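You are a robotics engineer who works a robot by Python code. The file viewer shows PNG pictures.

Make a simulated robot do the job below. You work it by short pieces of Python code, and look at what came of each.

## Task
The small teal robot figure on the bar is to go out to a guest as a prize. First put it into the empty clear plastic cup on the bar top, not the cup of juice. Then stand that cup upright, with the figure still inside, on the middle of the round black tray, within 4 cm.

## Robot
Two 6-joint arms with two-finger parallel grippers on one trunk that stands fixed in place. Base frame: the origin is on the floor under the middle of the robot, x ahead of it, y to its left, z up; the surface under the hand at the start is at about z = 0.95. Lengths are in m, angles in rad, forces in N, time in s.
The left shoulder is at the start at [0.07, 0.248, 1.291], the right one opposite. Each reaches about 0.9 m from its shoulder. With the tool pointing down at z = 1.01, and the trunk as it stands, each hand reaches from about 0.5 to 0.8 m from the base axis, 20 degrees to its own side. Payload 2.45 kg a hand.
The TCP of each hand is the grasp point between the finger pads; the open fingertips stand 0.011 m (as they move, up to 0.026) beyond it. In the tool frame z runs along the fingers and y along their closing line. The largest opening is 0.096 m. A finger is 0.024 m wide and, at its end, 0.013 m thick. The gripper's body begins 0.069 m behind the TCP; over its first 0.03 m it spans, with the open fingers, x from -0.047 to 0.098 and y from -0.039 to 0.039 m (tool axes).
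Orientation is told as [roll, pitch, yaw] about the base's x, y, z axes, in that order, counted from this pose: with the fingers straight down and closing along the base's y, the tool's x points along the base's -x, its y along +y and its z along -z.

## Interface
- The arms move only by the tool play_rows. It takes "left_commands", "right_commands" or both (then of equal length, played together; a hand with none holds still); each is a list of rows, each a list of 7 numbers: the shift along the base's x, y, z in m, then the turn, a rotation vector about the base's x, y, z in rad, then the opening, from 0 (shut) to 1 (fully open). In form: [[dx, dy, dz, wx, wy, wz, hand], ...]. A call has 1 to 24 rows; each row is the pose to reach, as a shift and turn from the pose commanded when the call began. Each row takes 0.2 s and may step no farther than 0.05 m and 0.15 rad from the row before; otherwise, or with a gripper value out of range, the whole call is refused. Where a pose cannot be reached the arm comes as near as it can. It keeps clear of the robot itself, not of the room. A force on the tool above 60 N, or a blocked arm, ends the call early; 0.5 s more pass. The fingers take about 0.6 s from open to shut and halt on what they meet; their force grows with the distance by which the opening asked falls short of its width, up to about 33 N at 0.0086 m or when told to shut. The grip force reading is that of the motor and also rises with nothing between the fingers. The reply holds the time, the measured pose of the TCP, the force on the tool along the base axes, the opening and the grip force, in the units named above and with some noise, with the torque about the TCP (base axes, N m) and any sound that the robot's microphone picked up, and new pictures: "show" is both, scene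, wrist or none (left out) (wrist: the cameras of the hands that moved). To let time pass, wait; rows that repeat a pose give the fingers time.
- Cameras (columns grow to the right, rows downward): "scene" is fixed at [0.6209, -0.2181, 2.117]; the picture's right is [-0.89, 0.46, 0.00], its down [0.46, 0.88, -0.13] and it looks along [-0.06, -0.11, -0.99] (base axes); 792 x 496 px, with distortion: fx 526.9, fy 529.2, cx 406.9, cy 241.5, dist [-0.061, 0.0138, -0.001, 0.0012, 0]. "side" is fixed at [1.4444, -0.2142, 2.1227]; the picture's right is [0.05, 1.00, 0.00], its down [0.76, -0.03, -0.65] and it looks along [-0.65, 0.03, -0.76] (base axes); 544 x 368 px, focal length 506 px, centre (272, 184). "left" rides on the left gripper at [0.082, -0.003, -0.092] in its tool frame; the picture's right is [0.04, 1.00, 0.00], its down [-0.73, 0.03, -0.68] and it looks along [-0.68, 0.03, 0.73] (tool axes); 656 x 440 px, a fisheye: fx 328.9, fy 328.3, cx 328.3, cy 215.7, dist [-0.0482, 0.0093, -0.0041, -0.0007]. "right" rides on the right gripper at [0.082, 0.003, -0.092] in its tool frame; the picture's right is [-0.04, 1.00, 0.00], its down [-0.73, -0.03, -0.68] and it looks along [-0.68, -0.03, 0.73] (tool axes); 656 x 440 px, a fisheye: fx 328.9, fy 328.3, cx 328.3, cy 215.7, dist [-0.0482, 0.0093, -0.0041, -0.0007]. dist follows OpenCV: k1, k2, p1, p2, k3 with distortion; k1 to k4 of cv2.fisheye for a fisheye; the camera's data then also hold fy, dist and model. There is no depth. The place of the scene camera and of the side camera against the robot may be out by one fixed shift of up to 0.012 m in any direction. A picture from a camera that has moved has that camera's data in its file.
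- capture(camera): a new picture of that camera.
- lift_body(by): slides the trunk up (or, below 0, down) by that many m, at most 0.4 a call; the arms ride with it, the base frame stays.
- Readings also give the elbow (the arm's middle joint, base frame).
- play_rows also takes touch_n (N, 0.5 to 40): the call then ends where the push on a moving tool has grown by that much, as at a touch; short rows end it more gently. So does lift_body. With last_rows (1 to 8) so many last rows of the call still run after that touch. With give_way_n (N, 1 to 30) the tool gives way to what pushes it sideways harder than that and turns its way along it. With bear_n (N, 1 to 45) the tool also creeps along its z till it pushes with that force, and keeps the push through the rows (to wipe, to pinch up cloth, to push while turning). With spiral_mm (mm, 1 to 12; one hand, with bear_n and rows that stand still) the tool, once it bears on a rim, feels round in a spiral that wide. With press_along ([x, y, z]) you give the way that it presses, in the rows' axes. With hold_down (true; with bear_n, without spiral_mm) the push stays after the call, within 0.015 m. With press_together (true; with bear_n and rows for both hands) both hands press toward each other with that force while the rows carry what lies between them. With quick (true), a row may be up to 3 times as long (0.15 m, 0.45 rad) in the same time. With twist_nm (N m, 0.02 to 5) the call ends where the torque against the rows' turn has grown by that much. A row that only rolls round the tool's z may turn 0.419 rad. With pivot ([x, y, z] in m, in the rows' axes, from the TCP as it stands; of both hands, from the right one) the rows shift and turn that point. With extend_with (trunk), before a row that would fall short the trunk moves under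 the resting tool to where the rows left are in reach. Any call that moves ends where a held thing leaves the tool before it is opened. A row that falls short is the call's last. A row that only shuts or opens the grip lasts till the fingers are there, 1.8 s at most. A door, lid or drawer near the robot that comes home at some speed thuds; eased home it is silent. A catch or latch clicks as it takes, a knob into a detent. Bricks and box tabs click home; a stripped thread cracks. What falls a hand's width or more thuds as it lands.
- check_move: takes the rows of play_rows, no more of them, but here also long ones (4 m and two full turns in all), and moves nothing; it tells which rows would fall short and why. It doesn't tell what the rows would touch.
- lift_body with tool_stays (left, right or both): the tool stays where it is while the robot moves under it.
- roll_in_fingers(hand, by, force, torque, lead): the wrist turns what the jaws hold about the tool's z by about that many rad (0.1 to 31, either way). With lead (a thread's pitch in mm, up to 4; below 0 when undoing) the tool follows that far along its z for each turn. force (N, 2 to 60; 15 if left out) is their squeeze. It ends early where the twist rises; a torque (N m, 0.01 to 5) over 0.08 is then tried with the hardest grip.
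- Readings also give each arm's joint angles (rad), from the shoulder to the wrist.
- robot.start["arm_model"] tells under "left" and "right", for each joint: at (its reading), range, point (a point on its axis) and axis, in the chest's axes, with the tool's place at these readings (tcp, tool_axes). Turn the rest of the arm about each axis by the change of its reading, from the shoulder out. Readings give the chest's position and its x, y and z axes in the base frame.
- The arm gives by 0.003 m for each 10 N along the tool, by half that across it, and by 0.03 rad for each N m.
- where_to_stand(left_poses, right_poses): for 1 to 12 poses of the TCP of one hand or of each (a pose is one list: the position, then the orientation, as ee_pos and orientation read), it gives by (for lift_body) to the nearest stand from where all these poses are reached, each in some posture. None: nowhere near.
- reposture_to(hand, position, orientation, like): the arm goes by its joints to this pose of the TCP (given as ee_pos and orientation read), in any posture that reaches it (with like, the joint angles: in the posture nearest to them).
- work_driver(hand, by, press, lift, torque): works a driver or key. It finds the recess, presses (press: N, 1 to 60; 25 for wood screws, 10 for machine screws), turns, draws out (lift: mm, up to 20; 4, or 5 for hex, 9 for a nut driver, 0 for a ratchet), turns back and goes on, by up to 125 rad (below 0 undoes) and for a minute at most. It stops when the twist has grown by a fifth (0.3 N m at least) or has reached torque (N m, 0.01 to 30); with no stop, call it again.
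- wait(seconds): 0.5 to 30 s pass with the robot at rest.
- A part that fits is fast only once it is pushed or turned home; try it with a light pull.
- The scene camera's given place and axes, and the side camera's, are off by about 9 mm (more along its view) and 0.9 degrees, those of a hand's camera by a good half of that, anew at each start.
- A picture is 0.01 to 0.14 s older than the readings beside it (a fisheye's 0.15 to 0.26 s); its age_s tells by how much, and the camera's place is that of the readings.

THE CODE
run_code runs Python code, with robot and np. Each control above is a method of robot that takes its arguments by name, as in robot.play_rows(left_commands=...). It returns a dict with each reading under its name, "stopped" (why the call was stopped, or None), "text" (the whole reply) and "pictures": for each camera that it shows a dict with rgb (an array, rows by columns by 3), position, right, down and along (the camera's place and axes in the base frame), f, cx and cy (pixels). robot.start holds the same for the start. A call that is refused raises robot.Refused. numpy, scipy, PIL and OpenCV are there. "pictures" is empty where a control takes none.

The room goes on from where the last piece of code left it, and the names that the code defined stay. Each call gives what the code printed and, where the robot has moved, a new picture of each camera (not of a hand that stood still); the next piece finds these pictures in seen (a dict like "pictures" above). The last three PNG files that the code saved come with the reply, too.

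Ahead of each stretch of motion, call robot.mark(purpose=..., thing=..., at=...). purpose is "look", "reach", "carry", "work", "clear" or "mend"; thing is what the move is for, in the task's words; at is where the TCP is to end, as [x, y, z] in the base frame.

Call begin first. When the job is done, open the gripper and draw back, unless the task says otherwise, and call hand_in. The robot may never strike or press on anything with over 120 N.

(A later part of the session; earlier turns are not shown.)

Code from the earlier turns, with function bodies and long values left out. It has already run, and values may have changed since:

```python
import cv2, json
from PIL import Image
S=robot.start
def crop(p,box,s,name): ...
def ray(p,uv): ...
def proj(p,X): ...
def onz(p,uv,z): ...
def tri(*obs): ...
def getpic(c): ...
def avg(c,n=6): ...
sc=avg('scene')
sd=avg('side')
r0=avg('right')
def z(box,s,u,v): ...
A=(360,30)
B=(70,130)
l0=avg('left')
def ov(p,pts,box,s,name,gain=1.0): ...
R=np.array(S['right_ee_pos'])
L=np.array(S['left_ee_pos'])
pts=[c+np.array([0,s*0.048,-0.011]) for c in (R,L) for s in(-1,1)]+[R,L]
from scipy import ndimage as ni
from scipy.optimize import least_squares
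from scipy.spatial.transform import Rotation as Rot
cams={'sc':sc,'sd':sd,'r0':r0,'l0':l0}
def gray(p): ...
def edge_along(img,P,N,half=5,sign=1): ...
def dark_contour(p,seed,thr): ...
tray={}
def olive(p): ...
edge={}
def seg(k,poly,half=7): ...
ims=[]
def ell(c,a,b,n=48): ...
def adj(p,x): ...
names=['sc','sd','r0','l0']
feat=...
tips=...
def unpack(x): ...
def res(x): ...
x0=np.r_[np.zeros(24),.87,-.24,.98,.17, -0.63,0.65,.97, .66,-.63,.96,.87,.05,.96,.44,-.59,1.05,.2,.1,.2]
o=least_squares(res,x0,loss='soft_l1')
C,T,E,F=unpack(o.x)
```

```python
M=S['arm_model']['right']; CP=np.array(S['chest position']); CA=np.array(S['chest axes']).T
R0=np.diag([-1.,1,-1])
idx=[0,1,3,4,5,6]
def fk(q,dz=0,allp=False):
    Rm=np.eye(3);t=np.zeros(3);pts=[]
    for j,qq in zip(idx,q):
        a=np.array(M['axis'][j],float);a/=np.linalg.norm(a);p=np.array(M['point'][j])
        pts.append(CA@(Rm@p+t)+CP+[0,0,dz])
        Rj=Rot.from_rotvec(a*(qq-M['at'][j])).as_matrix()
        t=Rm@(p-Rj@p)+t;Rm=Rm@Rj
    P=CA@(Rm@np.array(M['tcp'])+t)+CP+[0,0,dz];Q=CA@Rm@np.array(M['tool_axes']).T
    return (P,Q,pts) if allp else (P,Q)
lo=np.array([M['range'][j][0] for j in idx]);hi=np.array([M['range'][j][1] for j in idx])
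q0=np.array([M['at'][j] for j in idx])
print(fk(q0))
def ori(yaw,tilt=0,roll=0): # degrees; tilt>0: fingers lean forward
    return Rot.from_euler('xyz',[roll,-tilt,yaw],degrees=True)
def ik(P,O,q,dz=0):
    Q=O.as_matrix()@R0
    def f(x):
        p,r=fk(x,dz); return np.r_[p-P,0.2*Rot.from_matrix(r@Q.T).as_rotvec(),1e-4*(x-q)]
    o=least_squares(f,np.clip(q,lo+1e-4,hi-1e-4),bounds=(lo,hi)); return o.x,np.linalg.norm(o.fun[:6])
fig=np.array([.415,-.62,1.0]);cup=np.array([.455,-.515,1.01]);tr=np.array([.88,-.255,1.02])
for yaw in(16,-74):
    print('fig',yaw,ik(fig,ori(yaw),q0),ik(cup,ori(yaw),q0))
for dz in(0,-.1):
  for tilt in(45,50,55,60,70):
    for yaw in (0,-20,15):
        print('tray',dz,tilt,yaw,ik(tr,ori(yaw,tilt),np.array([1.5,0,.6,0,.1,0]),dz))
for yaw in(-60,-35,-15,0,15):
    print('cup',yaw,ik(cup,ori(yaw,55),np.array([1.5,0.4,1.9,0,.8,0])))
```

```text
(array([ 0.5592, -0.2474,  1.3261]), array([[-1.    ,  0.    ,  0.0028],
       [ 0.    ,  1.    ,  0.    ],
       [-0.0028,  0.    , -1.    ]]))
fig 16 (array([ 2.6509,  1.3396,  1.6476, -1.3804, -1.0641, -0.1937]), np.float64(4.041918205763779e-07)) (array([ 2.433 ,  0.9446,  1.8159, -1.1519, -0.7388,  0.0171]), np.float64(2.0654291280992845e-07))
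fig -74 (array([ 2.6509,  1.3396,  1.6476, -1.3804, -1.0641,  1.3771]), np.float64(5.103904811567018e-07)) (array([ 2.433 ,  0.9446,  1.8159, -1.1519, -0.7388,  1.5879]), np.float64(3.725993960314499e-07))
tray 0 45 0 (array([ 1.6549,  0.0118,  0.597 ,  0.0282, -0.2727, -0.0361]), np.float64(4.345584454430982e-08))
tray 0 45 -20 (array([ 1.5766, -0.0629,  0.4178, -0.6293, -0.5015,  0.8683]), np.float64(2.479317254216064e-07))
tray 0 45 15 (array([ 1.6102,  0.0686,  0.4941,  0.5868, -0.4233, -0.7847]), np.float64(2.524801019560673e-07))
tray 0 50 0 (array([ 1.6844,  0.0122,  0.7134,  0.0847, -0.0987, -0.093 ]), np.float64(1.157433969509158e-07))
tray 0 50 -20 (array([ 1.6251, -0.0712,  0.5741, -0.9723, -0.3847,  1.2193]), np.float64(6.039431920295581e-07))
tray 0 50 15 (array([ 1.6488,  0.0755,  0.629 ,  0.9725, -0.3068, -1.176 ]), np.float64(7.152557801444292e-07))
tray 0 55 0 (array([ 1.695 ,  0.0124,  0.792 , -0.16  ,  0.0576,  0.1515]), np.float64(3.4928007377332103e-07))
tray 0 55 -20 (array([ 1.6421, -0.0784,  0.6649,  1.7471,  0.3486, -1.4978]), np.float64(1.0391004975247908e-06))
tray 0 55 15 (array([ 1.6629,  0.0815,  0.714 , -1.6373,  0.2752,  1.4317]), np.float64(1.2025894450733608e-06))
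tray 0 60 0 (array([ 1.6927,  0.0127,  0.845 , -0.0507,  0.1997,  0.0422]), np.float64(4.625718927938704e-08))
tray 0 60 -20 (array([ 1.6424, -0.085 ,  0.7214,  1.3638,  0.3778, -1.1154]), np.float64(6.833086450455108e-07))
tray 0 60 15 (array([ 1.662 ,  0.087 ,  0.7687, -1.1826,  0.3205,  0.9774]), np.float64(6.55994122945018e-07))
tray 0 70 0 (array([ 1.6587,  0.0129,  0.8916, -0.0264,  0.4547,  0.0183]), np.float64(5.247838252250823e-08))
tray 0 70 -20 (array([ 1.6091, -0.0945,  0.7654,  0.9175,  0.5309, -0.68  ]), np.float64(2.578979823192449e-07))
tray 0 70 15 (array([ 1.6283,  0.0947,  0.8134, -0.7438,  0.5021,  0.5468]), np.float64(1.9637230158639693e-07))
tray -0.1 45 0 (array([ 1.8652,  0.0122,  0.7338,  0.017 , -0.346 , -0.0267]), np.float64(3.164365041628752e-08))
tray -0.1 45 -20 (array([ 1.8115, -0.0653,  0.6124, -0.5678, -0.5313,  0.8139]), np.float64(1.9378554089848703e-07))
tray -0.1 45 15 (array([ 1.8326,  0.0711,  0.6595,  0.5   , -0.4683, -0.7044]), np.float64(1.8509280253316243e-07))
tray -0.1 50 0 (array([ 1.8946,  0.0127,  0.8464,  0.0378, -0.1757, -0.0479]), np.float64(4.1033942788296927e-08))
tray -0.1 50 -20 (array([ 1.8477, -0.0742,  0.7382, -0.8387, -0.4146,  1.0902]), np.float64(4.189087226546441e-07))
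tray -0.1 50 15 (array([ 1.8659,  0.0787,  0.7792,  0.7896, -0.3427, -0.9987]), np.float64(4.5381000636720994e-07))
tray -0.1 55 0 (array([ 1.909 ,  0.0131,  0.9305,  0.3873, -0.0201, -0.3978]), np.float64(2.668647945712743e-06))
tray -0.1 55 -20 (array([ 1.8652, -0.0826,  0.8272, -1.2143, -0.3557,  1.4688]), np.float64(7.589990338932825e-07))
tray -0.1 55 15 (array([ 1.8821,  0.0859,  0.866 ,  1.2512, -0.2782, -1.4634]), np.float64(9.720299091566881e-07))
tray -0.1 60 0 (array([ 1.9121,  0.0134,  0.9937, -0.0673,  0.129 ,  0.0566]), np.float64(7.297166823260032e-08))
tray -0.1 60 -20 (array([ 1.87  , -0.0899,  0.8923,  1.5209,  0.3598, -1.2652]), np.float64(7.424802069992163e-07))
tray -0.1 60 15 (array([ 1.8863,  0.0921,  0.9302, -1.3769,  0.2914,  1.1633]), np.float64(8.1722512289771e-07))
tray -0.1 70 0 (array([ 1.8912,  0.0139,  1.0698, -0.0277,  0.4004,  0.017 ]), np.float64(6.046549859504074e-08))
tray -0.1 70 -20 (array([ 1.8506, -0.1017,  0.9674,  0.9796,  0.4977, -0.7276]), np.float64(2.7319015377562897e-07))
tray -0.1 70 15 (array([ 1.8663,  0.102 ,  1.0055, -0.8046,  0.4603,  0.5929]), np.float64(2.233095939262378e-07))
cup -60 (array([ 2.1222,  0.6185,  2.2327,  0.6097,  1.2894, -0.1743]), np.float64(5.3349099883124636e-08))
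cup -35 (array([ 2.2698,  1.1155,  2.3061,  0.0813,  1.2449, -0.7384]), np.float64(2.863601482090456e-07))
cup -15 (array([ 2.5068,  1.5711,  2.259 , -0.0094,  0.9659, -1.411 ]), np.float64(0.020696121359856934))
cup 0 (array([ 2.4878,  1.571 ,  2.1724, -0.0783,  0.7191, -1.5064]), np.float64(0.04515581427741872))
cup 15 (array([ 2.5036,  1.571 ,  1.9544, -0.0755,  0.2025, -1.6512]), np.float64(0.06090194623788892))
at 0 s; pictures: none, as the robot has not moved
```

```python
from scipy.interpolate import CubicSpline, PchipInterpolator
st=S
def pose(r=None):
    r=r or st
    return np.array(r['right_ee_pos']),Rot.from_euler('xyz',r['right_orientation'])
def joints(r=None): return np.array((r or st)['right_joint angles'])[idx]
def plan(wps,g0,n=None,vmax=.04,wmax=.12,start=None):
    # wps: list of (pos,Rot,opening m); eased path through them
    P0,O0=start or pose()
    Y=[np.r_[0,0,0,0,0,0,g0/.096]]+[np.r_[np.array(p)-P0,(o*O0.inv()).as_rotvec(),g/.096] for p,o,g in wps]
    Y=np.array(Y);d=np.maximum(np.linalg.norm(np.diff(Y[:,:3],axis=0),axis=1)/vmax,np.linalg.norm(np.diff(Y[:,3:6],axis=0),axis=1)/wmax)
    s=np.r_[0,np.cumsum(np.maximum(d,1e-3))];f=PchipInterpolator(s,Y)
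    n=n or max(2,int(np.ceil(s[-1]*1.25))+1)
    tt=np.linspace(0,1,201);v=np.minimum(1,np.minimum(tt,1-tt)/.22+.08);u=np.r_[0,np.cumsum((v[1:]+v[:-1])/2)];u/=u[-1]
    rows=f(np.interp(np.arange(1,n+1)/n,tt,u)*s[-1]);rows[:,6]=np.clip(rows[:,6],0,1)
    return rows
def sim(rows,start=None,q=None,pr=True):
    P0,O0=start or pose();q=joints() if q is None else q;prev=np.zeros(7)
    for r in rows:
        q,e=ik(P0+r[:3],Rot.from_rotvec(r[3:6])*O0,q)
        if pr: print(P0+r[:3],q.round(2),round(e,4),round(np.linalg.norm(r[:3]-prev[:3]),3),round((Rot.from_rotvec(r[3:6])*Rot.from_rotvec(prev[3:6]).inv()).magnitude(),3))
        prev=r
    return q
def play(rows,**k):
    global st
    st=robot.play_rows(right_commands=[[float(v) for v in r] for r in rows],**k);print(st['text']);return st
tgt=[.42,-.612,1.15]
rows=plan([([.45,-.55,1.22],ori(13),.066),(tgt,ori(16),.058)],.096)
sim(rows)
ck=robot.check_move(right_commands=rows.tolist());print(ck['text'])
```

```text
[ 0.5614 -0.2569  1.3231] [ 2.69  0.02  1.5  -0.02 -1.19 -0.01] 0.0 0.01 0.006
[ 0.5545 -0.2774  1.3222] [ 2.71  0.07  1.53 -0.07 -1.18 -0.02] 0.0 0.022 0.015
[ 0.5439 -0.3085  1.319 ] [ 2.73  0.15  1.57 -0.15 -1.17 -0.04] 0.0 0.033 0.022
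[ 0.5314 -0.3441  1.3126] [ 2.76  0.25  1.61 -0.25 -1.15 -0.06] 0.0 0.038 0.026
[ 0.519  -0.3782  1.3037] [ 2.78  0.35  1.64 -0.36 -1.15 -0.07] 0.0 0.037 0.025
[ 0.5069 -0.4108  1.2927] [ 2.81  0.45  1.67 -0.46 -1.15 -0.07] 0.0 0.036 0.024
[ 0.4949 -0.4419  1.2799] [ 2.83  0.55  1.68 -0.57 -1.16 -0.08] 0.0 0.036 0.024
[ 0.4831 -0.4717  1.2656] [ 2.85  0.66  1.7  -0.68 -1.18 -0.08] 0.0 0.035 0.023
[ 0.4714 -0.5002  1.2502] [ 2.88  0.76  1.7  -0.79 -1.21 -0.09] 0.0 0.034 0.022
[ 0.4599 -0.5274  1.2342] [ 2.91  0.87  1.7  -0.9  -1.25 -0.11] 0.0 0.034 0.022
[ 0.4484 -0.5535  1.2176] [ 2.94  0.98  1.69 -1.   -1.3  -0.13] 0.0 0.033 0.021
[ 0.4373 -0.5775  1.1954] [ 2.97  1.09  1.68 -1.11 -1.35 -0.15] 0.0012 0.035 0.02
[ 0.4282 -0.596   1.1723] [ 2.97  1.17  1.66 -1.18 -1.38 -0.18] 0.0047 0.031 0.016
[ 0.4225 -0.6072  1.1567] [ 2.97  1.22  1.64 -1.23 -1.4  -0.21] 0.0067 0.02 0.01
[ 0.42  -0.612  1.15 ] [ 2.97  1.24  1.64 -1.25 -1.4  -0.22] 0.0075 0.009 0.004
right hand would fall short: row 12, 13, 14, 15 (row 12: joint 1 at its end (1 is at the shoulder); short by 0.012 m and 0.0 rad; the last pose is in reach with the trunk moved by -0.35 m; with extend_with the robot looks for a place from which the rows are in reach)
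at 0 s; pictures: scene, side
```

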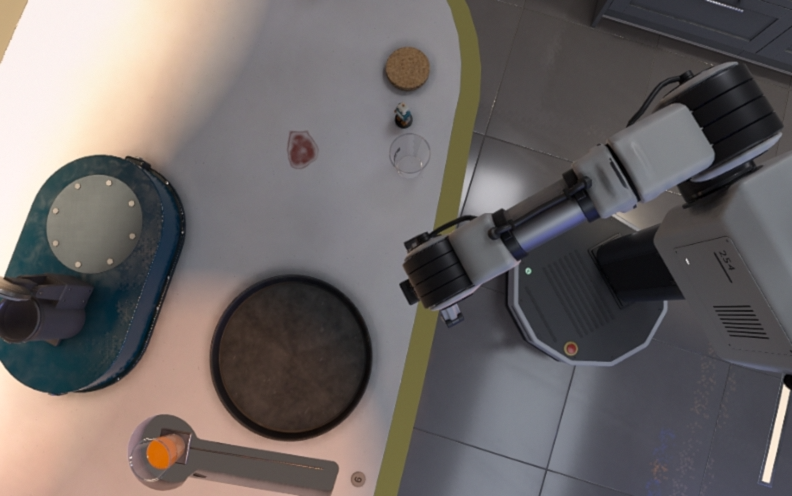

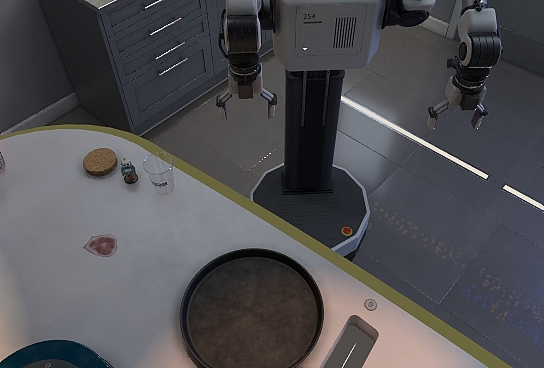

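```python
tgt=[.44,-.585,1.15]
rows=plan([([.47,-.52,1.215],ori(13),.066),(tgt,ori(16),.058)],.096)
print(sim(rows,pr=False))
ck=robot.check_move(right_commands=rows.tolist());print(ck['text'])
if 'would fall short' not in ck['text']:
    robot.mark(purpose='reach',thing='small teal robot figure',at=tgt)
    play(rows)
```

```text
[ 2.904   1.1514  1.6896 -1.1804 -1.2864 -0.1662]
every row is in reach
time_s: 4.3
left_ee_pos: [0.5637, 0.2465, 1.2639]
left_orientation: [0.0, 0.001, -0.001]
left_wrist_force: [-1.2, 0.5, -0.4]
left_torque: [0.0, 0.06, -0.02]
left_width: 0.0961
left_finger_force: 0.1
left_joint angles: [2.644, 0.003, 0.0, 1.611, -0.002, -1.033, 0.0]
left_elbow: [0.2709, 0.248, 1.6071]
right_ee_pos: [0.436, -0.5865, 1.1507]
right_orientation: [0.0, 0.0, 0.277]
right_wrist_force: [0.0, -0.1, 0.4]
right_torque: [0.0, 0.04, 0.0]
right_width: 0.0579
right_finger_force: 0.1
right_joint angles: [2.958, 1.19, 0.0, 1.714, -1.222, -1.33, -0.14]
right_elbow: [0.1265, -0.5988, 1.4185]
right joints allow a turn about the tool's z of: [3.142, -2.793]
trunk travel left (down, up): [-0.775, 0.065]
chest position: [0.0052, -0.0021, 1.2904]
chest axes: [[1.0, 0.0, -0.003], [0.0, 1.0, 0.0017], [0.003, -0.0017, 1.0]]
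at 4 s; pictures: scene, right, side
```

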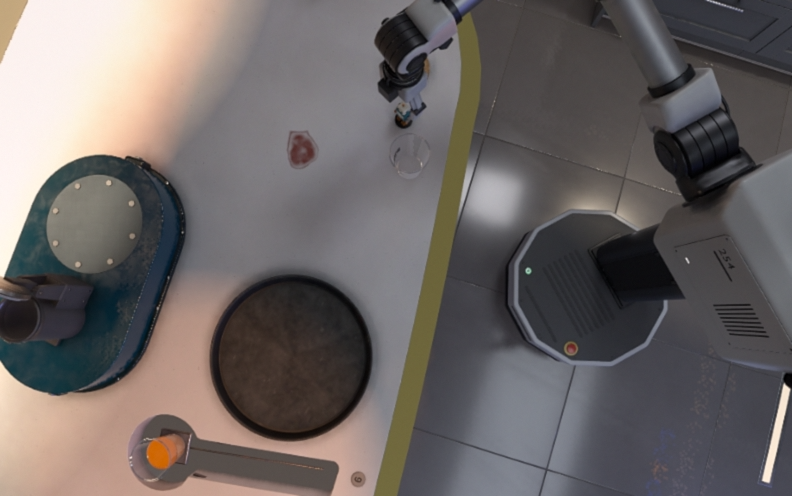

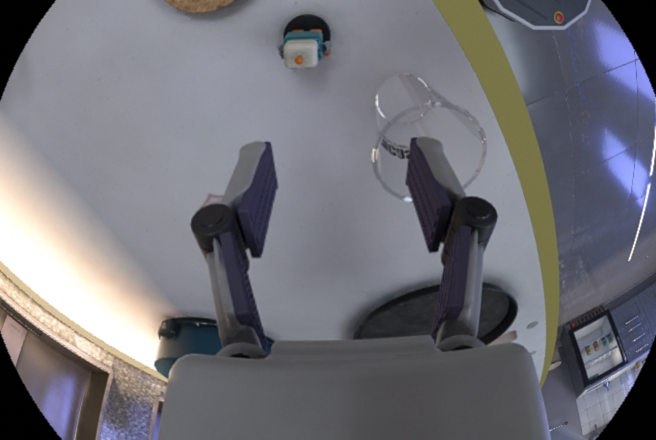

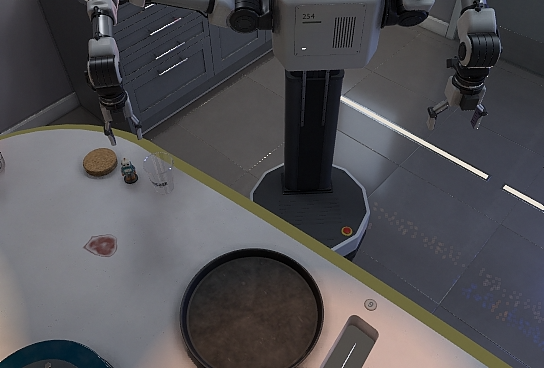

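```python
r1=avg('right');sc1=avg('scene');sd1=avg('side');st1=st
print({a:b for a,b in r1.items() if a!='rgb'})
ov(r1,None,(260,0,350,85),11,'a.png',1.3)
ov(r1,None,(355,55,505,215),6,'b.png',1.3)
P,O=pose()
pts=[P+O.apply([.011,s*.029,-.021]) for s in(-1,1)]
ov(C['sd']|{'rgb':sd1['rgb']},pts,(85,95,190,200),9,'c.png',1.6)
```

```text
{'position': array([ 0.3569, -0.6056,  1.2436]), 'right': array([-0.2343,  0.9722,  0.0005]), 'down': array([0.7132, 0.1715, 0.6795]), 'along': array([ 0.6605,  0.1596, -0.7336]), 'f': 328.9, 'cx': 328.3, 'cy': 215.7, 'fy': 328.3, 'dist': array([-0.0482,  0.0093, -0.0041, -0.0007]), 'model': 'fisheye', 'age_s': 0.18}
at 4 s; pictures: a.png, b.png, c.png
```

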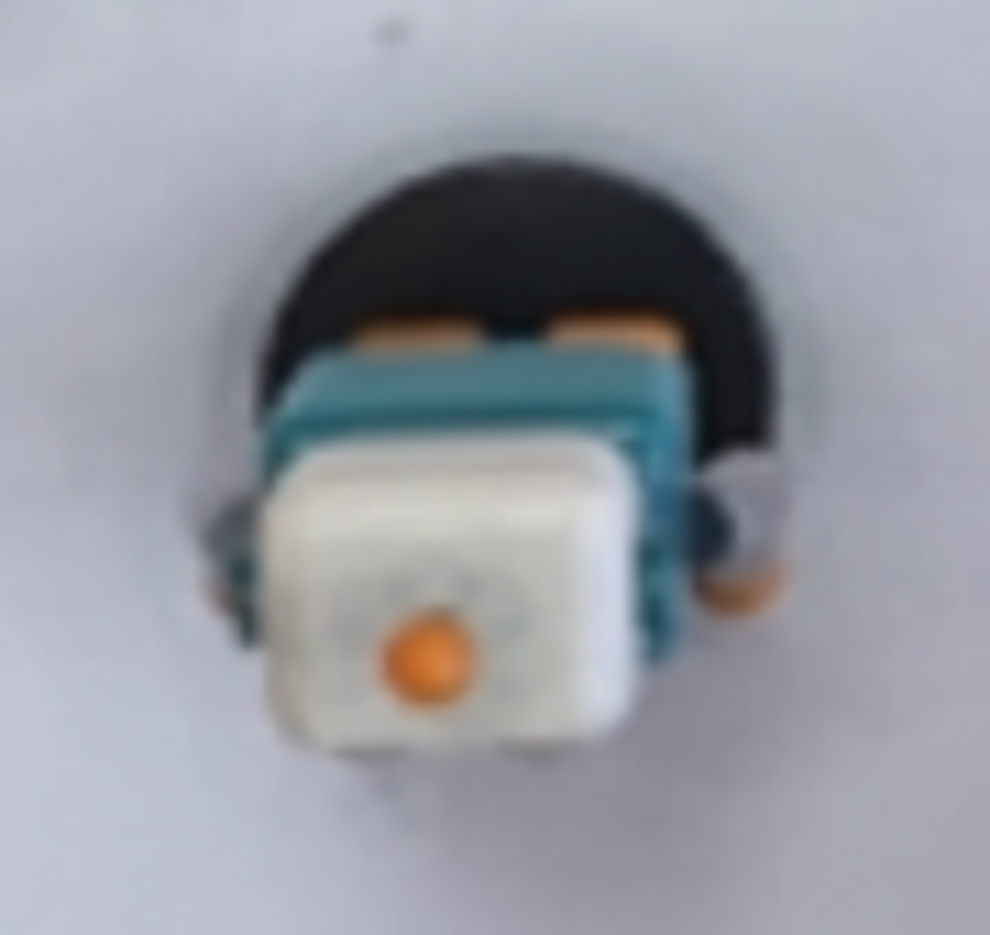

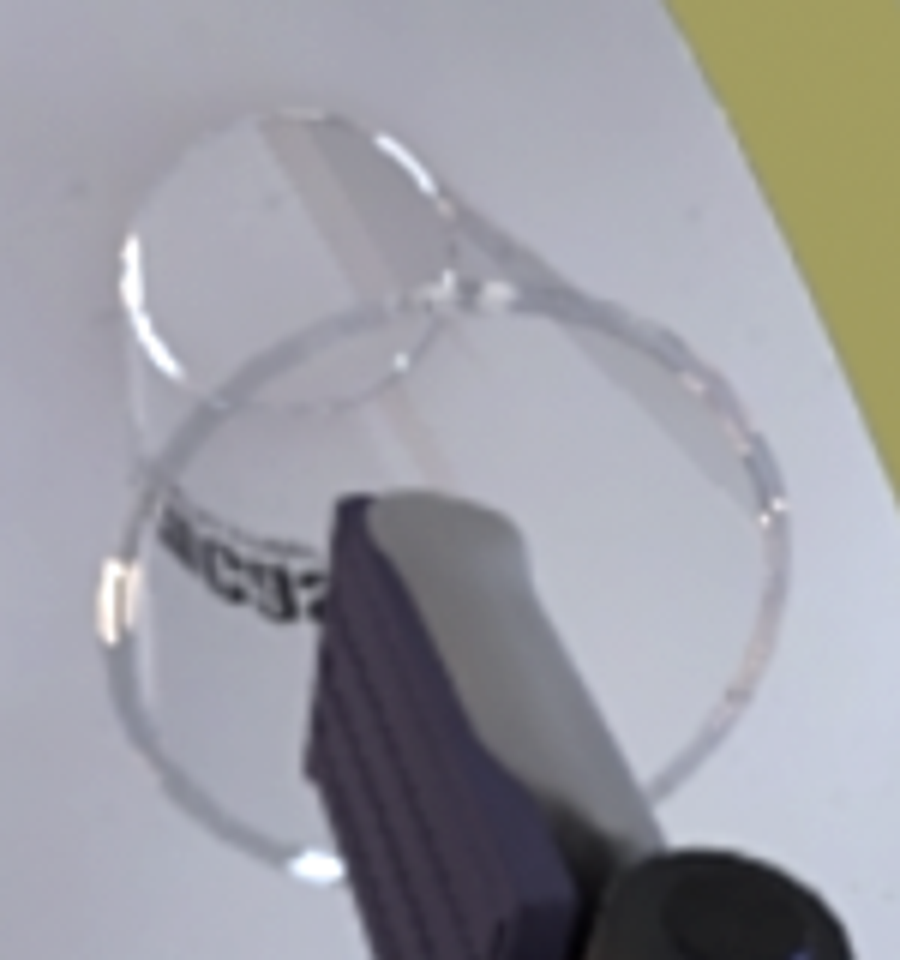

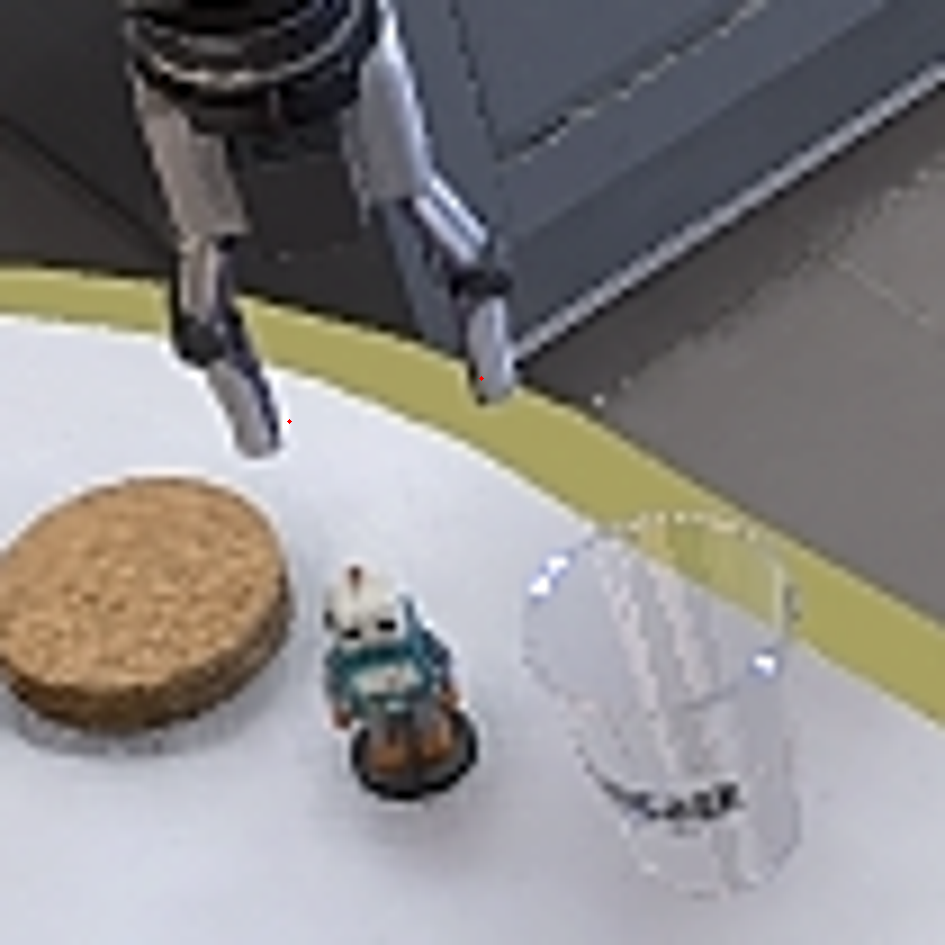

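```python
def zz(box,s,L_): return np.array([z(box,s,*p) for p in L_])
def adjh(p,x,O):
    # x in the hand's frame
    return adj(p,np.r_[O.apply(x[:3]),O.apply(x[3:6])])
views={'r0':(r0,pose(S)[1]),'r1':(r1,pose(st1)[1])}
circ={
 'rim':{'r1':zz((355,55),6,[(450,293),(560,305),(680,365),(752,450),(777,560),(760,660),(700,762),(320,866),(220,825),(150,748),(118,660),(125,540),(175,450),(240,380),(340,320)]),
        'r0':zz((30,0),6,[(363,75),(372,112),(414,180),(490,209),(570,180),(620,135),(657,50)]),
        'sc':zz((370,85),9,[(360,436),(480,480),(543,610),(490,742),(360,792),(225,735),(176,615),(230,487)]),
        'sd':zz((105,140),12,[(458,305),(480,240),(560,172),(680,146),(790,185),(822,265),(783,343),(700,395),(610,413),(510,385)])},
 'cb':{'r1':zz((355,55),6,[(300,113),(400,155),(455,245),(402,362),(300,409),(220,400),(160,355),(128,270)]),
       'r0':zz((30,0),6,[(655,116),(715,80),(783,40),(808,5)]),
       'sc':zz((370,85),9,[(350,634),(350,842),(465,715),(255,785)]),
       'sd':zz((105,140),12,[(603,580),(700,657),(790,620),(827,550),(735,485)])},
 'fb':{'r1':zz((260,0),11,[(520,157),(400,188),(310,262),(263,380),(650,195),(735,275),(775,390)]),
       'sc':zz((370,85),9,[(226,318),(385,310),(305,392),(250,372),(362,368)]),
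       'sd':zz((105,140),12,[(228,475),(398,455),(310,524),(250,512),(370,505)])},
 'tray':{'sc':tray['sc'],'sd':tray['sd'],'r0':tray['r0'],'l0':tray['l0']}}
feat['ant']['r1']=z((260,0),11,428,662)
feat['ant']['sc']=z((370,85),9,300,182);feat['ant']['sd']=z((105,140),12,234,226)
feat['estop']['r1']=(559,17.5)
cams['r1']=r1
edge['r1']=seg('r1',[(437,6),(470,62),(503,125),(528,195),(540,260)])
P1,O1=pose(st1)
tips2=[(P1+O1.apply([.011,-.029,-.021]),z((85,95),9,278,448)),(P1+O1.apply([.011,.029,-.021]),z((85,95),9,480,400))]
def unpack(x):
    C={'sc':adj(sc,x[:6]),'sd':adj(sd,x[6:12]),'l0':adj(l0,x[18:24])}
    for k,(p,O) in views.items(): C[k]=adjh(p,x[12:18],O)
    return C,x[24:40].reshape(4,4),x[40:43],x[43:].reshape(-1,3)
def res(x,pr=False):
    C,T,E,F=unpack(x);r={}
    for i in range(4):
        s=(0.008,0.010) if i<2 else (0.003,0.005)
        r['prior%d'%i]=np.r_[x[6*i:6*i+3]/s[0],x[6*i+3:6*i+6]/s[1]]
    for (n,o),t in zip(circ.items(),T):
        for k,uv in o.items():
            P=onz(C[k],uv,t[2]);sg=np.linalg.norm(t[:3]-C[k]['position'])/C[k]['f']*(2 if n=='tray' else 1)
            r[n+k]=(np.linalg.norm(P[:,:2]-t[:2],axis=1)-t[3])/sg
    for k in('sc','sd','r0','r1'):
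        P=onz(C[k],edge[k],E[2]); r['e'+k]=(P[:,0]*np.cos(E[0])+P[:,1]*np.sin(E[0])-E[1])/0.008
    for (n,o),X in zip(feat.items(),F):
        for k,uv in o.items(): r[n+k]=(proj(C[k],X)[0]-uv)/(2 if n=='estop' else 1)
    r['flat']=np.array([(F[0,2]-F[1,2])/0.002,(T[1,2]-F[0,2]-.002)/.002,(T[2,2]-F[0,2]-.003)/.002])
    r['vert']=np.r_[T[0,:2]-T[1,:2],T[2,:2]-F[2,:2]]/.001
    r['tips']=np.concatenate([(proj(C['sd'],X)[0]-uv)/0.8 for X,uv in tips+tips2])
    if pr:
        for k,v in r.items(): print(k,np.sqrt(np.mean(v**2)).round(2),end='; ')
    return np.concatenate(list(r.values()))
x0=np.r_[o.x[:24],.455,-.515,1.04,.043,.455,-.515,.93,.028,.41,-.62,.93,.02,T,E,F.ravel()]
o2=least_squares(res,x0,loss='soft_l1')
C,T4,E,F=unpack(o2.x);print(o2.x[:24].reshape(4,6),T4,E,F,o2.cost,sep='\n');res(o2.x,True)
cov=np.linalg.inv(o2.jac.T@o2.jac);print('\n',np.sqrt(np.diag(cov))[24:])
```

```text
[[-0.0056 -0.0043 -0.0105 -0.0067  0.0054 -0.0065]
 [-0.0008 -0.0076 -0.0248 -0.0088 -0.0056  0.0015]
 [-0.0016 -0.0032  0.0007 -0.0015 -0.0022  0.0005]
 [ 0.0022 -0.0111  0.0001  0.01    0.0046 -0.0007]]
[[ 0.4565 -0.5094  1.0523  0.042 ]
 [ 0.4565 -0.5099  0.9463  0.0274]
 [ 0.4168 -0.6147  0.9466  0.0207]
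 [ 0.8767 -0.2575  0.9671  0.1753]]
[-0.7036  0.594   0.9364]
[[ 0.6549 -0.6624  0.9438]
 [ 0.8677  0.0391  0.9442]
 [ 0.4169 -0.6146  1.0344]
 [ 0.1657  0.1519  0.2579]]
48.22003032984958
prior0 0.78; prior1 1.39; prior2 0.54; prior3 1.79; rimr1 0.86; rimr0 0.44; rimsc 0.19; rimsd 0.27; cbr1 0.5; cbr0 6.15; cbsc 0.3; cbsd 0.39; fbr1 0.2; fbsc 0.31; fbsd 0.32; traysc 0.12; traysd 0.35; trayr0 0.17; trayl0 0.45; esc 0.45; esd 0.56; er0 0.18; er1 0.33; stainsc 0.09; stainsd 0.47; stainr0 0.35; ninesc 0.18; ninesd 0.23; antsc 0.08; antsd 0.27; antr0 0.21; antr1 0.13; estopsc 0.1; estopsd 0.08; estopr1 0.09; flat 0.18; vert 0.22; tips 0.51; 
 [0.0022 0.0016 0.0024 0.0003 0.0023 0.0017 0.0027 0.0004 0.0023 0.0018
 0.0031 0.0005 0.0021 0.0015 0.0032 0.0008 0.0039 0.0024 0.0043 0.0025
 0.0026 0.003  0.0029 0.0024 0.0035 0.0023 0.0018 0.003  0.0083 0.0082
 0.016 ]
at 4 s; pictures: none, as the robot has not moved
```

```python
c1=C['r1'];Z=lambda u,v:z((260,0),11,u,v)
fc=np.array([.4169,-.6146])
for nm,a,b,h in [('headback',(320,447),(590,435),1.008),('headfront',(320,750),(580,738),1.02),('torso',(330,352),(660,338),.975),('shoulder',(300,418),(650,404),1.003),('feet',(360,324),(670,314),.955),('headw',(264,600),(640,590),1.018),('hands',(205,590),(788,570),.972)]:
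    p,q=onz(c1,Z(*a),h),onz(c1,Z(*b),h);d=q-p;print(nm,(p+q)/2,np.linalg.norm(d).round(4),np.degrees(np.arctan2(-d[0],d[1])).round(1))
yaw=np.radians(18);fx=np.array([np.cos(yaw),np.sin(yaw),0]);fy=np.array([-np.sin(yaw),np.cos(yaw),0])
def onplane(p,uv,off):
    d=ray(p,uv);X0=np.r_[fc,0]+fx*off;t=(X0-p['position'])@fx/(d@fx);X=p['position']+t*d;return round((X-X0)@fy,4),round(X[2],4)
for nm,uv,off in[('eyeL',(229,305),.009),('eyeR',(275,291),.009),('chest',(275,366),.009),('shoulder edge',(262,330),.008),('handL',(213,415),.002),('handR',(362,385),.002),('shL',(205,335),0),('shR',(335,305),0)]:
    print(nm,onplane(C['sd'],z((105,140),12,*uv),off))
for nm,uv,off in[('headback bottom',(450,440),-.009),('headback top',(450,500),-.009),('headfront top',(450,745),.009),('torso back top',(480,410),-.009),('torso back bottom',(480,345),-.009)]:
    print(nm,onplane(c1,Z(*uv),off))
ov(sd1,None,(115,152,145,188),28,'a.png',1.7)
ov(sc1,None,(385,95,425,135),22,'b.png',1.7)
```

```text
headback [ 0.4084 -0.6167  1.008 ] 0.0175 14.4
headfront [ 0.4262 -0.6124  1.02  ] 0.0166 14.7
torso [ 0.4075 -0.6166  0.975 ] 0.0241 14.4
shoulder [ 0.4071 -0.6161  1.003 ] 0.0231 14.2
feet [ 0.4088 -0.6161  0.955 ] 0.0243 13.9
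headw [ 0.4166 -0.6145  1.018 ] 0.0237 13.4
hands [ 0.4267 -0.6126  0.972 ] 0.0442 14.1
eyeL (np.float64(-0.0075), np.float64(1.0169))
eyeR (np.float64(0.0038), np.float64(1.0176))
chest (np.float64(-0.0019), np.float64(0.9926))
shoulder edge (np.float64(-0.0021), np.float64(1.0048))
handL (np.float64(-0.0201), np.float64(0.9744))
handR (np.float64(0.0162), np.float64(0.971))
shL (np.float64(-0.0158), np.float64(1.0001))
shR (np.float64(0.0159), np.float64(0.9987))
headback bottom (np.float64(0.0004), np.float64(1.0092))
headback top (np.float64(0.0019), np.float64(1.0287))
headfront top (np.float64(-0.0005), np.float64(1.0223))
torso back top (np.float64(0.0016), np.float64(0.9993))
torso back bottom (np.float64(-0.0003), np.float64(0.9717))
at 4 s; pictures: a.png, b.png
```

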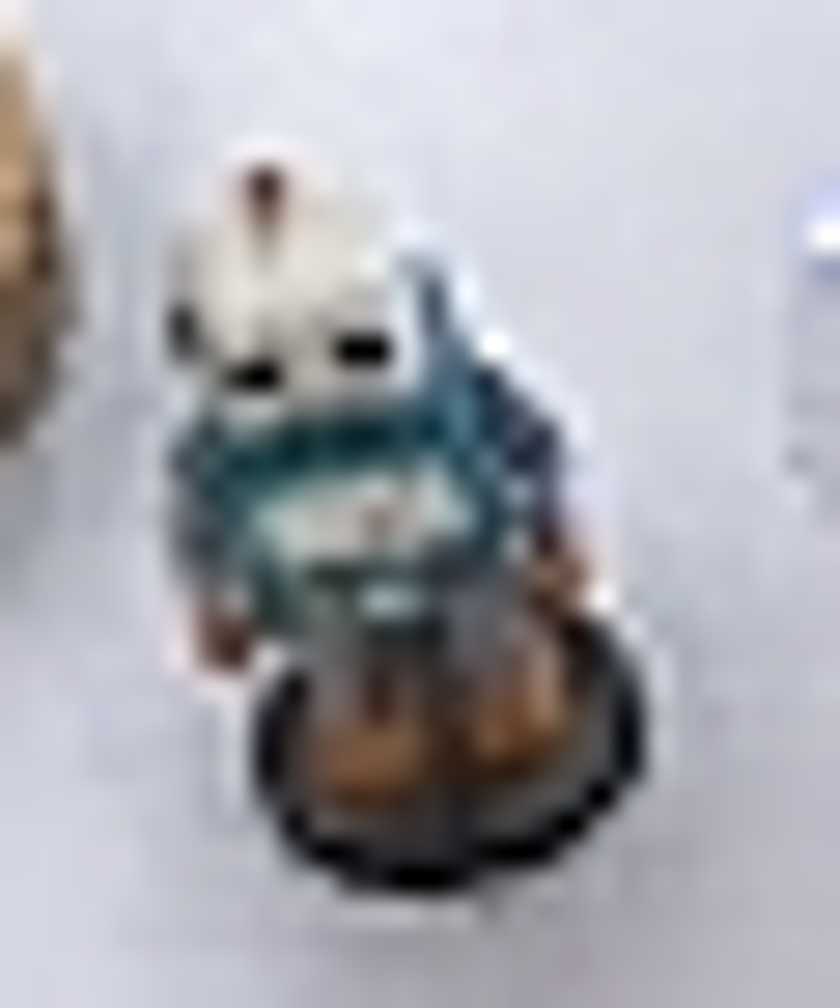

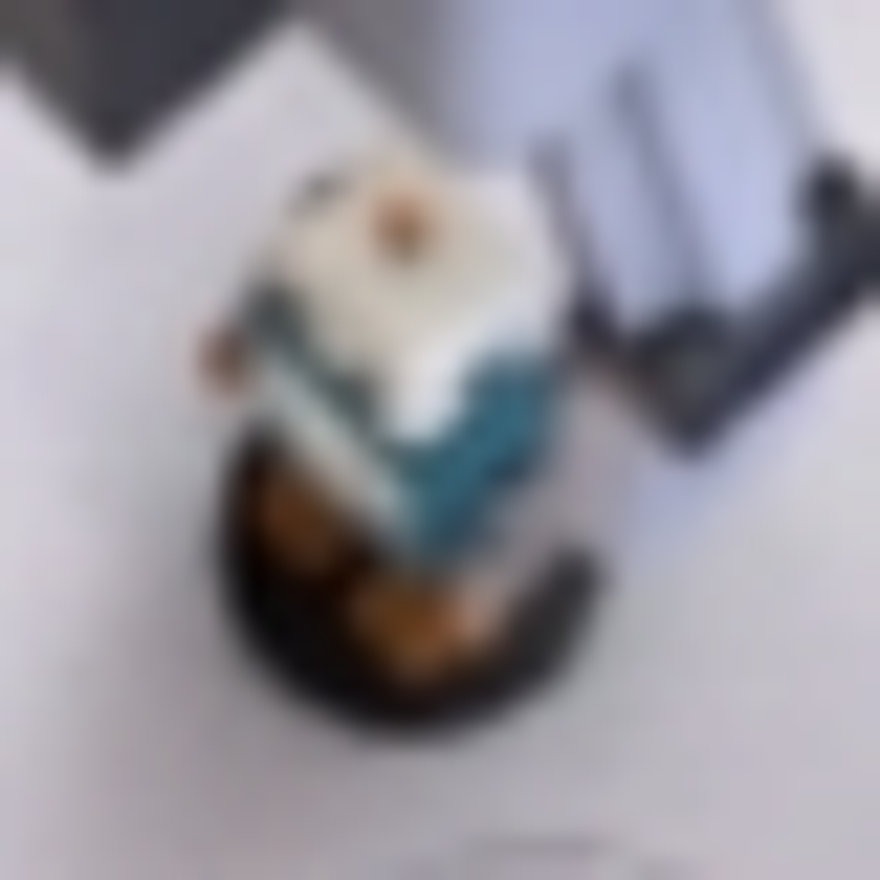

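```python
g=[.4169,-.6146,1.031]
rows=plan([([.4185,-.612,1.08],ori(97),.05),(g,ori(104.3),.046)],.058,wmax=.135,vmax=.02)
sim(rows)
ck=robot.check_move(right_commands=rows.tolist());print(ck['text'])
```

```text
[ 0.4355 -0.5871  1.1507] [ 2.93  1.18  1.7  -1.21 -1.32 -0.19] 0.0 0.001 0.037
[ 0.4346 -0.5885  1.1504] [ 2.94  1.19  1.7  -1.22 -1.33 -0.27] 0.0 0.002 0.08
[ 0.4331 -0.5906  1.1495] [ 2.95  1.2   1.7  -1.23 -1.34 -0.39] 0.0 0.003 0.12
[ 0.4312 -0.5933  1.1473] [ 2.96  1.22  1.69 -1.24 -1.35 -0.55] 0.0 0.004 0.152
[ 0.4294 -0.596   1.1438] [ 2.97  1.24  1.69 -1.26 -1.36 -0.7 ] 0.0004 0.005 0.15
[ 0.4276 -0.5984  1.1393] [ 2.97  1.25  1.69 -1.27 -1.36 -0.84] 0.0011 0.005 0.14
[ 0.426  -0.6008  1.1339] [ 2.97  1.27  1.69 -1.29 -1.37 -0.97] 0.0015 0.006 0.13
[ 0.4245 -0.6029  1.1275] [ 2.97  1.29  1.69 -1.31 -1.37 -1.09] 0.0018 0.007 0.12
[ 0.4232 -0.6049  1.1203] [ 2.97  1.31  1.69 -1.33 -1.37 -1.2 ] 0.0018 0.008 0.11
[ 0.4219 -0.6068  1.1125] [ 2.97  1.33  1.69 -1.35 -1.38 -1.3 ] 0.0017 0.008 0.1
[ 0.4208 -0.6084  1.1039] [ 2.97  1.35  1.69 -1.37 -1.38 -1.39] 0.0015 0.009 0.09
[ 0.4198 -0.61    1.0949] [ 2.97  1.38  1.69 -1.4  -1.38 -1.47] 0.001 0.009 0.081
[ 0.4189 -0.6113  1.0854] [ 2.97  1.4   1.69 -1.43 -1.38 -1.54] 0.0005 0.01 0.071
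[ 0.4182 -0.6125  1.0746] [ 2.96  1.43  1.69 -1.45 -1.37 -1.6 ] 0.0 0.011 0.061
[ 0.4176 -0.6135  1.0587] [ 2.91  1.42  1.69 -1.45 -1.32 -1.65] 0.0 0.016 0.048
[ 0.4172 -0.6141  1.0445] [ 2.85  1.41  1.68 -1.44 -1.27 -1.68] 0.0 0.014 0.03
[ 0.417  -0.6145  1.0351] [ 2.81  1.39  1.68 -1.43 -1.22 -1.7 ] 0.0 0.009 0.017
[ 0.4169 -0.6146  1.031 ] [ 2.79  1.39  1.68 -1.43 -1.2  -1.71] 0.0 0.004 0.007
every row is in reach
at 4 s; pictures: scene, side
```

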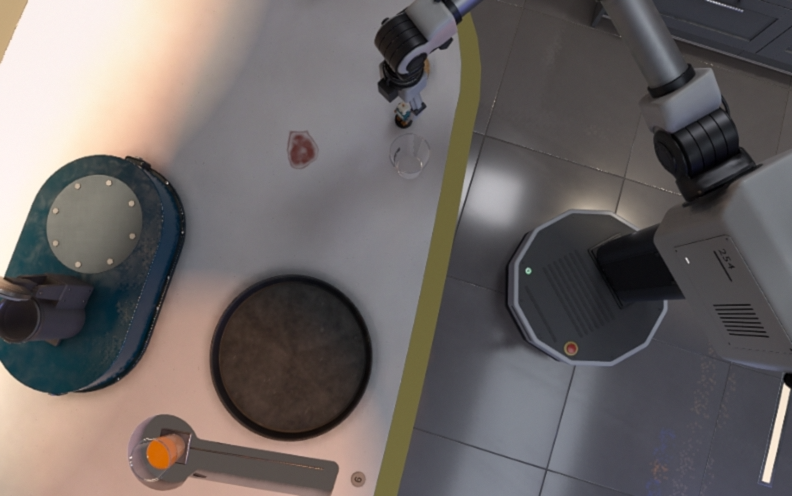

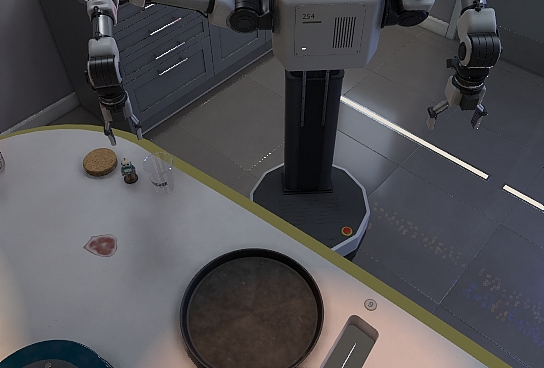

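```python
def plan(wps,g0,n=None,vmax=.04,wmax=.135,start=None,ramp=.22):
    P0,O0=start or pose()
    Y=np.array([np.r_[0,0,0,0,0,0,g0/.096]]+[np.r_[np.array(p)-P0,(o*O0.inv()).as_rotvec(),g/.096] for p,o,g in wps])
    def dist(Y): return np.sqrt((np.linalg.norm(np.diff(Y[:,:3],axis=0),axis=1)/vmax)**2+(np.linalg.norm(np.diff(Y[:,3:6],axis=0),axis=1)/wmax)**2)
    s=np.r_[0,np.cumsum(np.maximum(dist(Y),1e-3))];f=PchipInterpolator(s,Y)
    ss=np.linspace(0,s[-1],400);a=np.r_[0,np.cumsum(dist(f(ss))+1e-9)]
    n=n or max(2,int(np.ceil(a[-1]/(1-ramp*.85))))
    tt=np.linspace(0,1,201);v=np.minimum(1,np.minimum(tt,1-tt)/ramp+.08);u=np.r_[0,np.cumsum((v[1:]+v[:-1])/2)];u/=u[-1]
    rows=f(np.interp(np.interp(np.arange(1,n+1)/n,tt,u)*a[-1],a,ss));rows[:,6]=np.clip(rows[:,6],0,1)
    return rows
rows=plan([([.431,-.595,1.125],ori(45),.055),([.419,-.611,1.072],ori(97),.048),(g,ori(104.3),.046)],.058,wmax=.145,vmax=.02)
sim(rows)
ck=robot.check_move(right_commands=rows.tolist());print(ck['text'])
if 'would fall short' not in ck['text']:
    robot.mark(purpose='reach',thing='small teal robot figure',at=g)
    play(rows)
```

```text
[ 0.4357 -0.587   1.1493] [ 2.93  1.18  1.7  -1.21 -1.31 -0.19] 0.0 0.002 0.03
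[ 0.4351 -0.5881  1.146 ] [ 2.93  1.19  1.7  -1.22 -1.31 -0.25] 0.0 0.004 0.068
[ 0.4341 -0.5899  1.1407] [ 2.93  1.2   1.7  -1.23 -1.31 -0.36] 0.0 0.006 0.107
[ 0.4328 -0.5921  1.134 ] [ 2.93  1.22  1.7  -1.25 -1.32 -0.49] 0.0 0.007 0.133
[ 0.4314 -0.5944  1.127 ] [ 2.93  1.24  1.7  -1.27 -1.32 -0.62] 0.0 0.007 0.134
[ 0.4299 -0.5966  1.1201] [ 2.93  1.26  1.7  -1.29 -1.32 -0.76] 0.0 0.007 0.134
[ 0.4282 -0.5989  1.1141] [ 2.93  1.28  1.7  -1.31 -1.33 -0.89] 0.0 0.007 0.136
[ 0.4265 -0.6011  1.1083] [ 2.94  1.31  1.7  -1.33 -1.33 -1.03] 0.0 0.006 0.137
[ 0.4247 -0.6034  1.1023] [ 2.94  1.33  1.7  -1.36 -1.34 -1.16] 0.0 0.007 0.136
[ 0.4229 -0.6057  1.0954] [ 2.95  1.35  1.7  -1.38 -1.35 -1.3 ] 0.0 0.007 0.134
[ 0.4211 -0.608   1.0869] [ 2.95  1.38  1.7  -1.41 -1.36 -1.43] 0.0 0.009 0.129
[ 0.4194 -0.6104  1.0754] [ 2.94  1.41  1.69 -1.43 -1.35 -1.54] 0.0 0.012 0.116
[ 0.4181 -0.6125  1.0595] [ 2.9   1.41  1.69 -1.44 -1.32 -1.63] 0.0 0.016 0.081
[ 0.4174 -0.6136  1.0449] [ 2.85  1.4   1.68 -1.44 -1.26 -1.67] 0.0 0.015 0.042
[ 0.4171 -0.6143  1.0353] [ 2.81  1.39  1.68 -1.43 -1.22 -1.7 ] 0.0 0.01 0.021
[ 0.4169 -0.6146  1.031 ] [ 2.79  1.39  1.68 -1.43 -1.2  -1.71] 0.0 0.004 0.008
every row is in reach
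time_s: 8.0
left_ee_pos: [0.5637, 0.2464, 1.264]
left_orientation: [0.002, 0.001, -0.001]
left_wrist_force: [-0.3, 0.2, 0.3]
left_torque: [0.02, 0.02, -0.03]
left_width: 0.0961
left_finger_force: 0.0
left_joint angles: [2.644, 0.003, 0.0, 1.611, -0.002, -1.033, 0.0]
left_elbow: [0.2767, 0.251, 1.6065]
right_ee_pos: [0.4175, -0.6149, 1.0316]
right_orientation: [-0.002, -0.001, 1.824]
right_wrist_force: [-0.1, 0.7, 0.0]
right_torque: [-0.02, 0.02, 0.02]
right_width: 0.0465
right_finger_force: 0.0
right_joint angles: [2.822, 1.405, 0.0, 1.695, -1.449, -1.229, -1.695]
right_elbow: [0.1174, -0.6194, 1.3376]
right joints allow a turn about the tool's z of: [4.712, -1.222]
trunk travel left (down, up): [-0.775, 0.065]
chest position: [0.0052, -0.0023, 1.2904]
chest axes: [[1.0, 0.0, -0.003], [0.0, 1.0, 0.0019], [0.003, -0.0019, 1.0]]
at 8 s; pictures: scene, right, side
```

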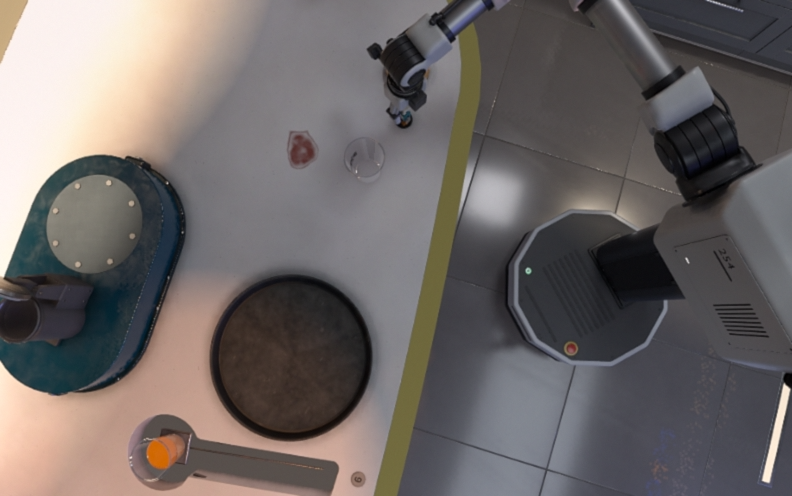

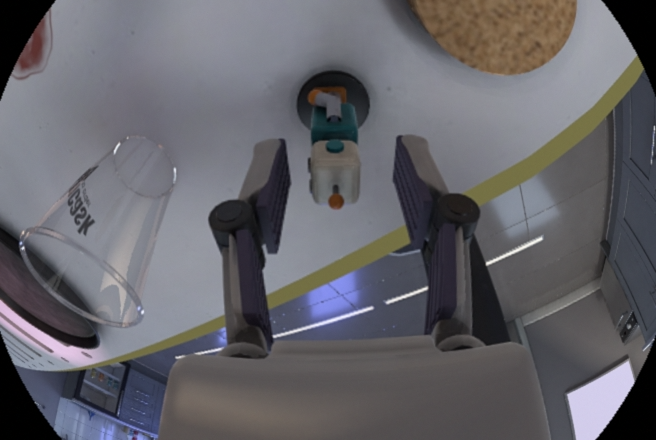

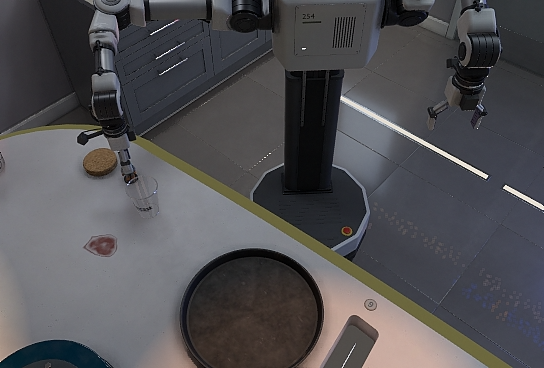

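```python
r2=avg('right');sc2=avg('scene');sd2=avg('side');st2=st
ov(r2,None,(10,125,190,335),5,'a.png',1.4)
ov(r2,None,(240,55,440,260),5,'b.png',1.4)
ov(sc2,None,(330,125,400,195),10,'t1.png',1.5);ov(sd2,None,(110,155,180,225),10,'t2.png',1.7)
Image.fromarray(np.hstack([np.array(Image.open('t1.png')),np.array(Image.open('t2.png'))])).save('c.png')
```

```text
at 8 s; pictures: t1.png, t2.png, c.png
```

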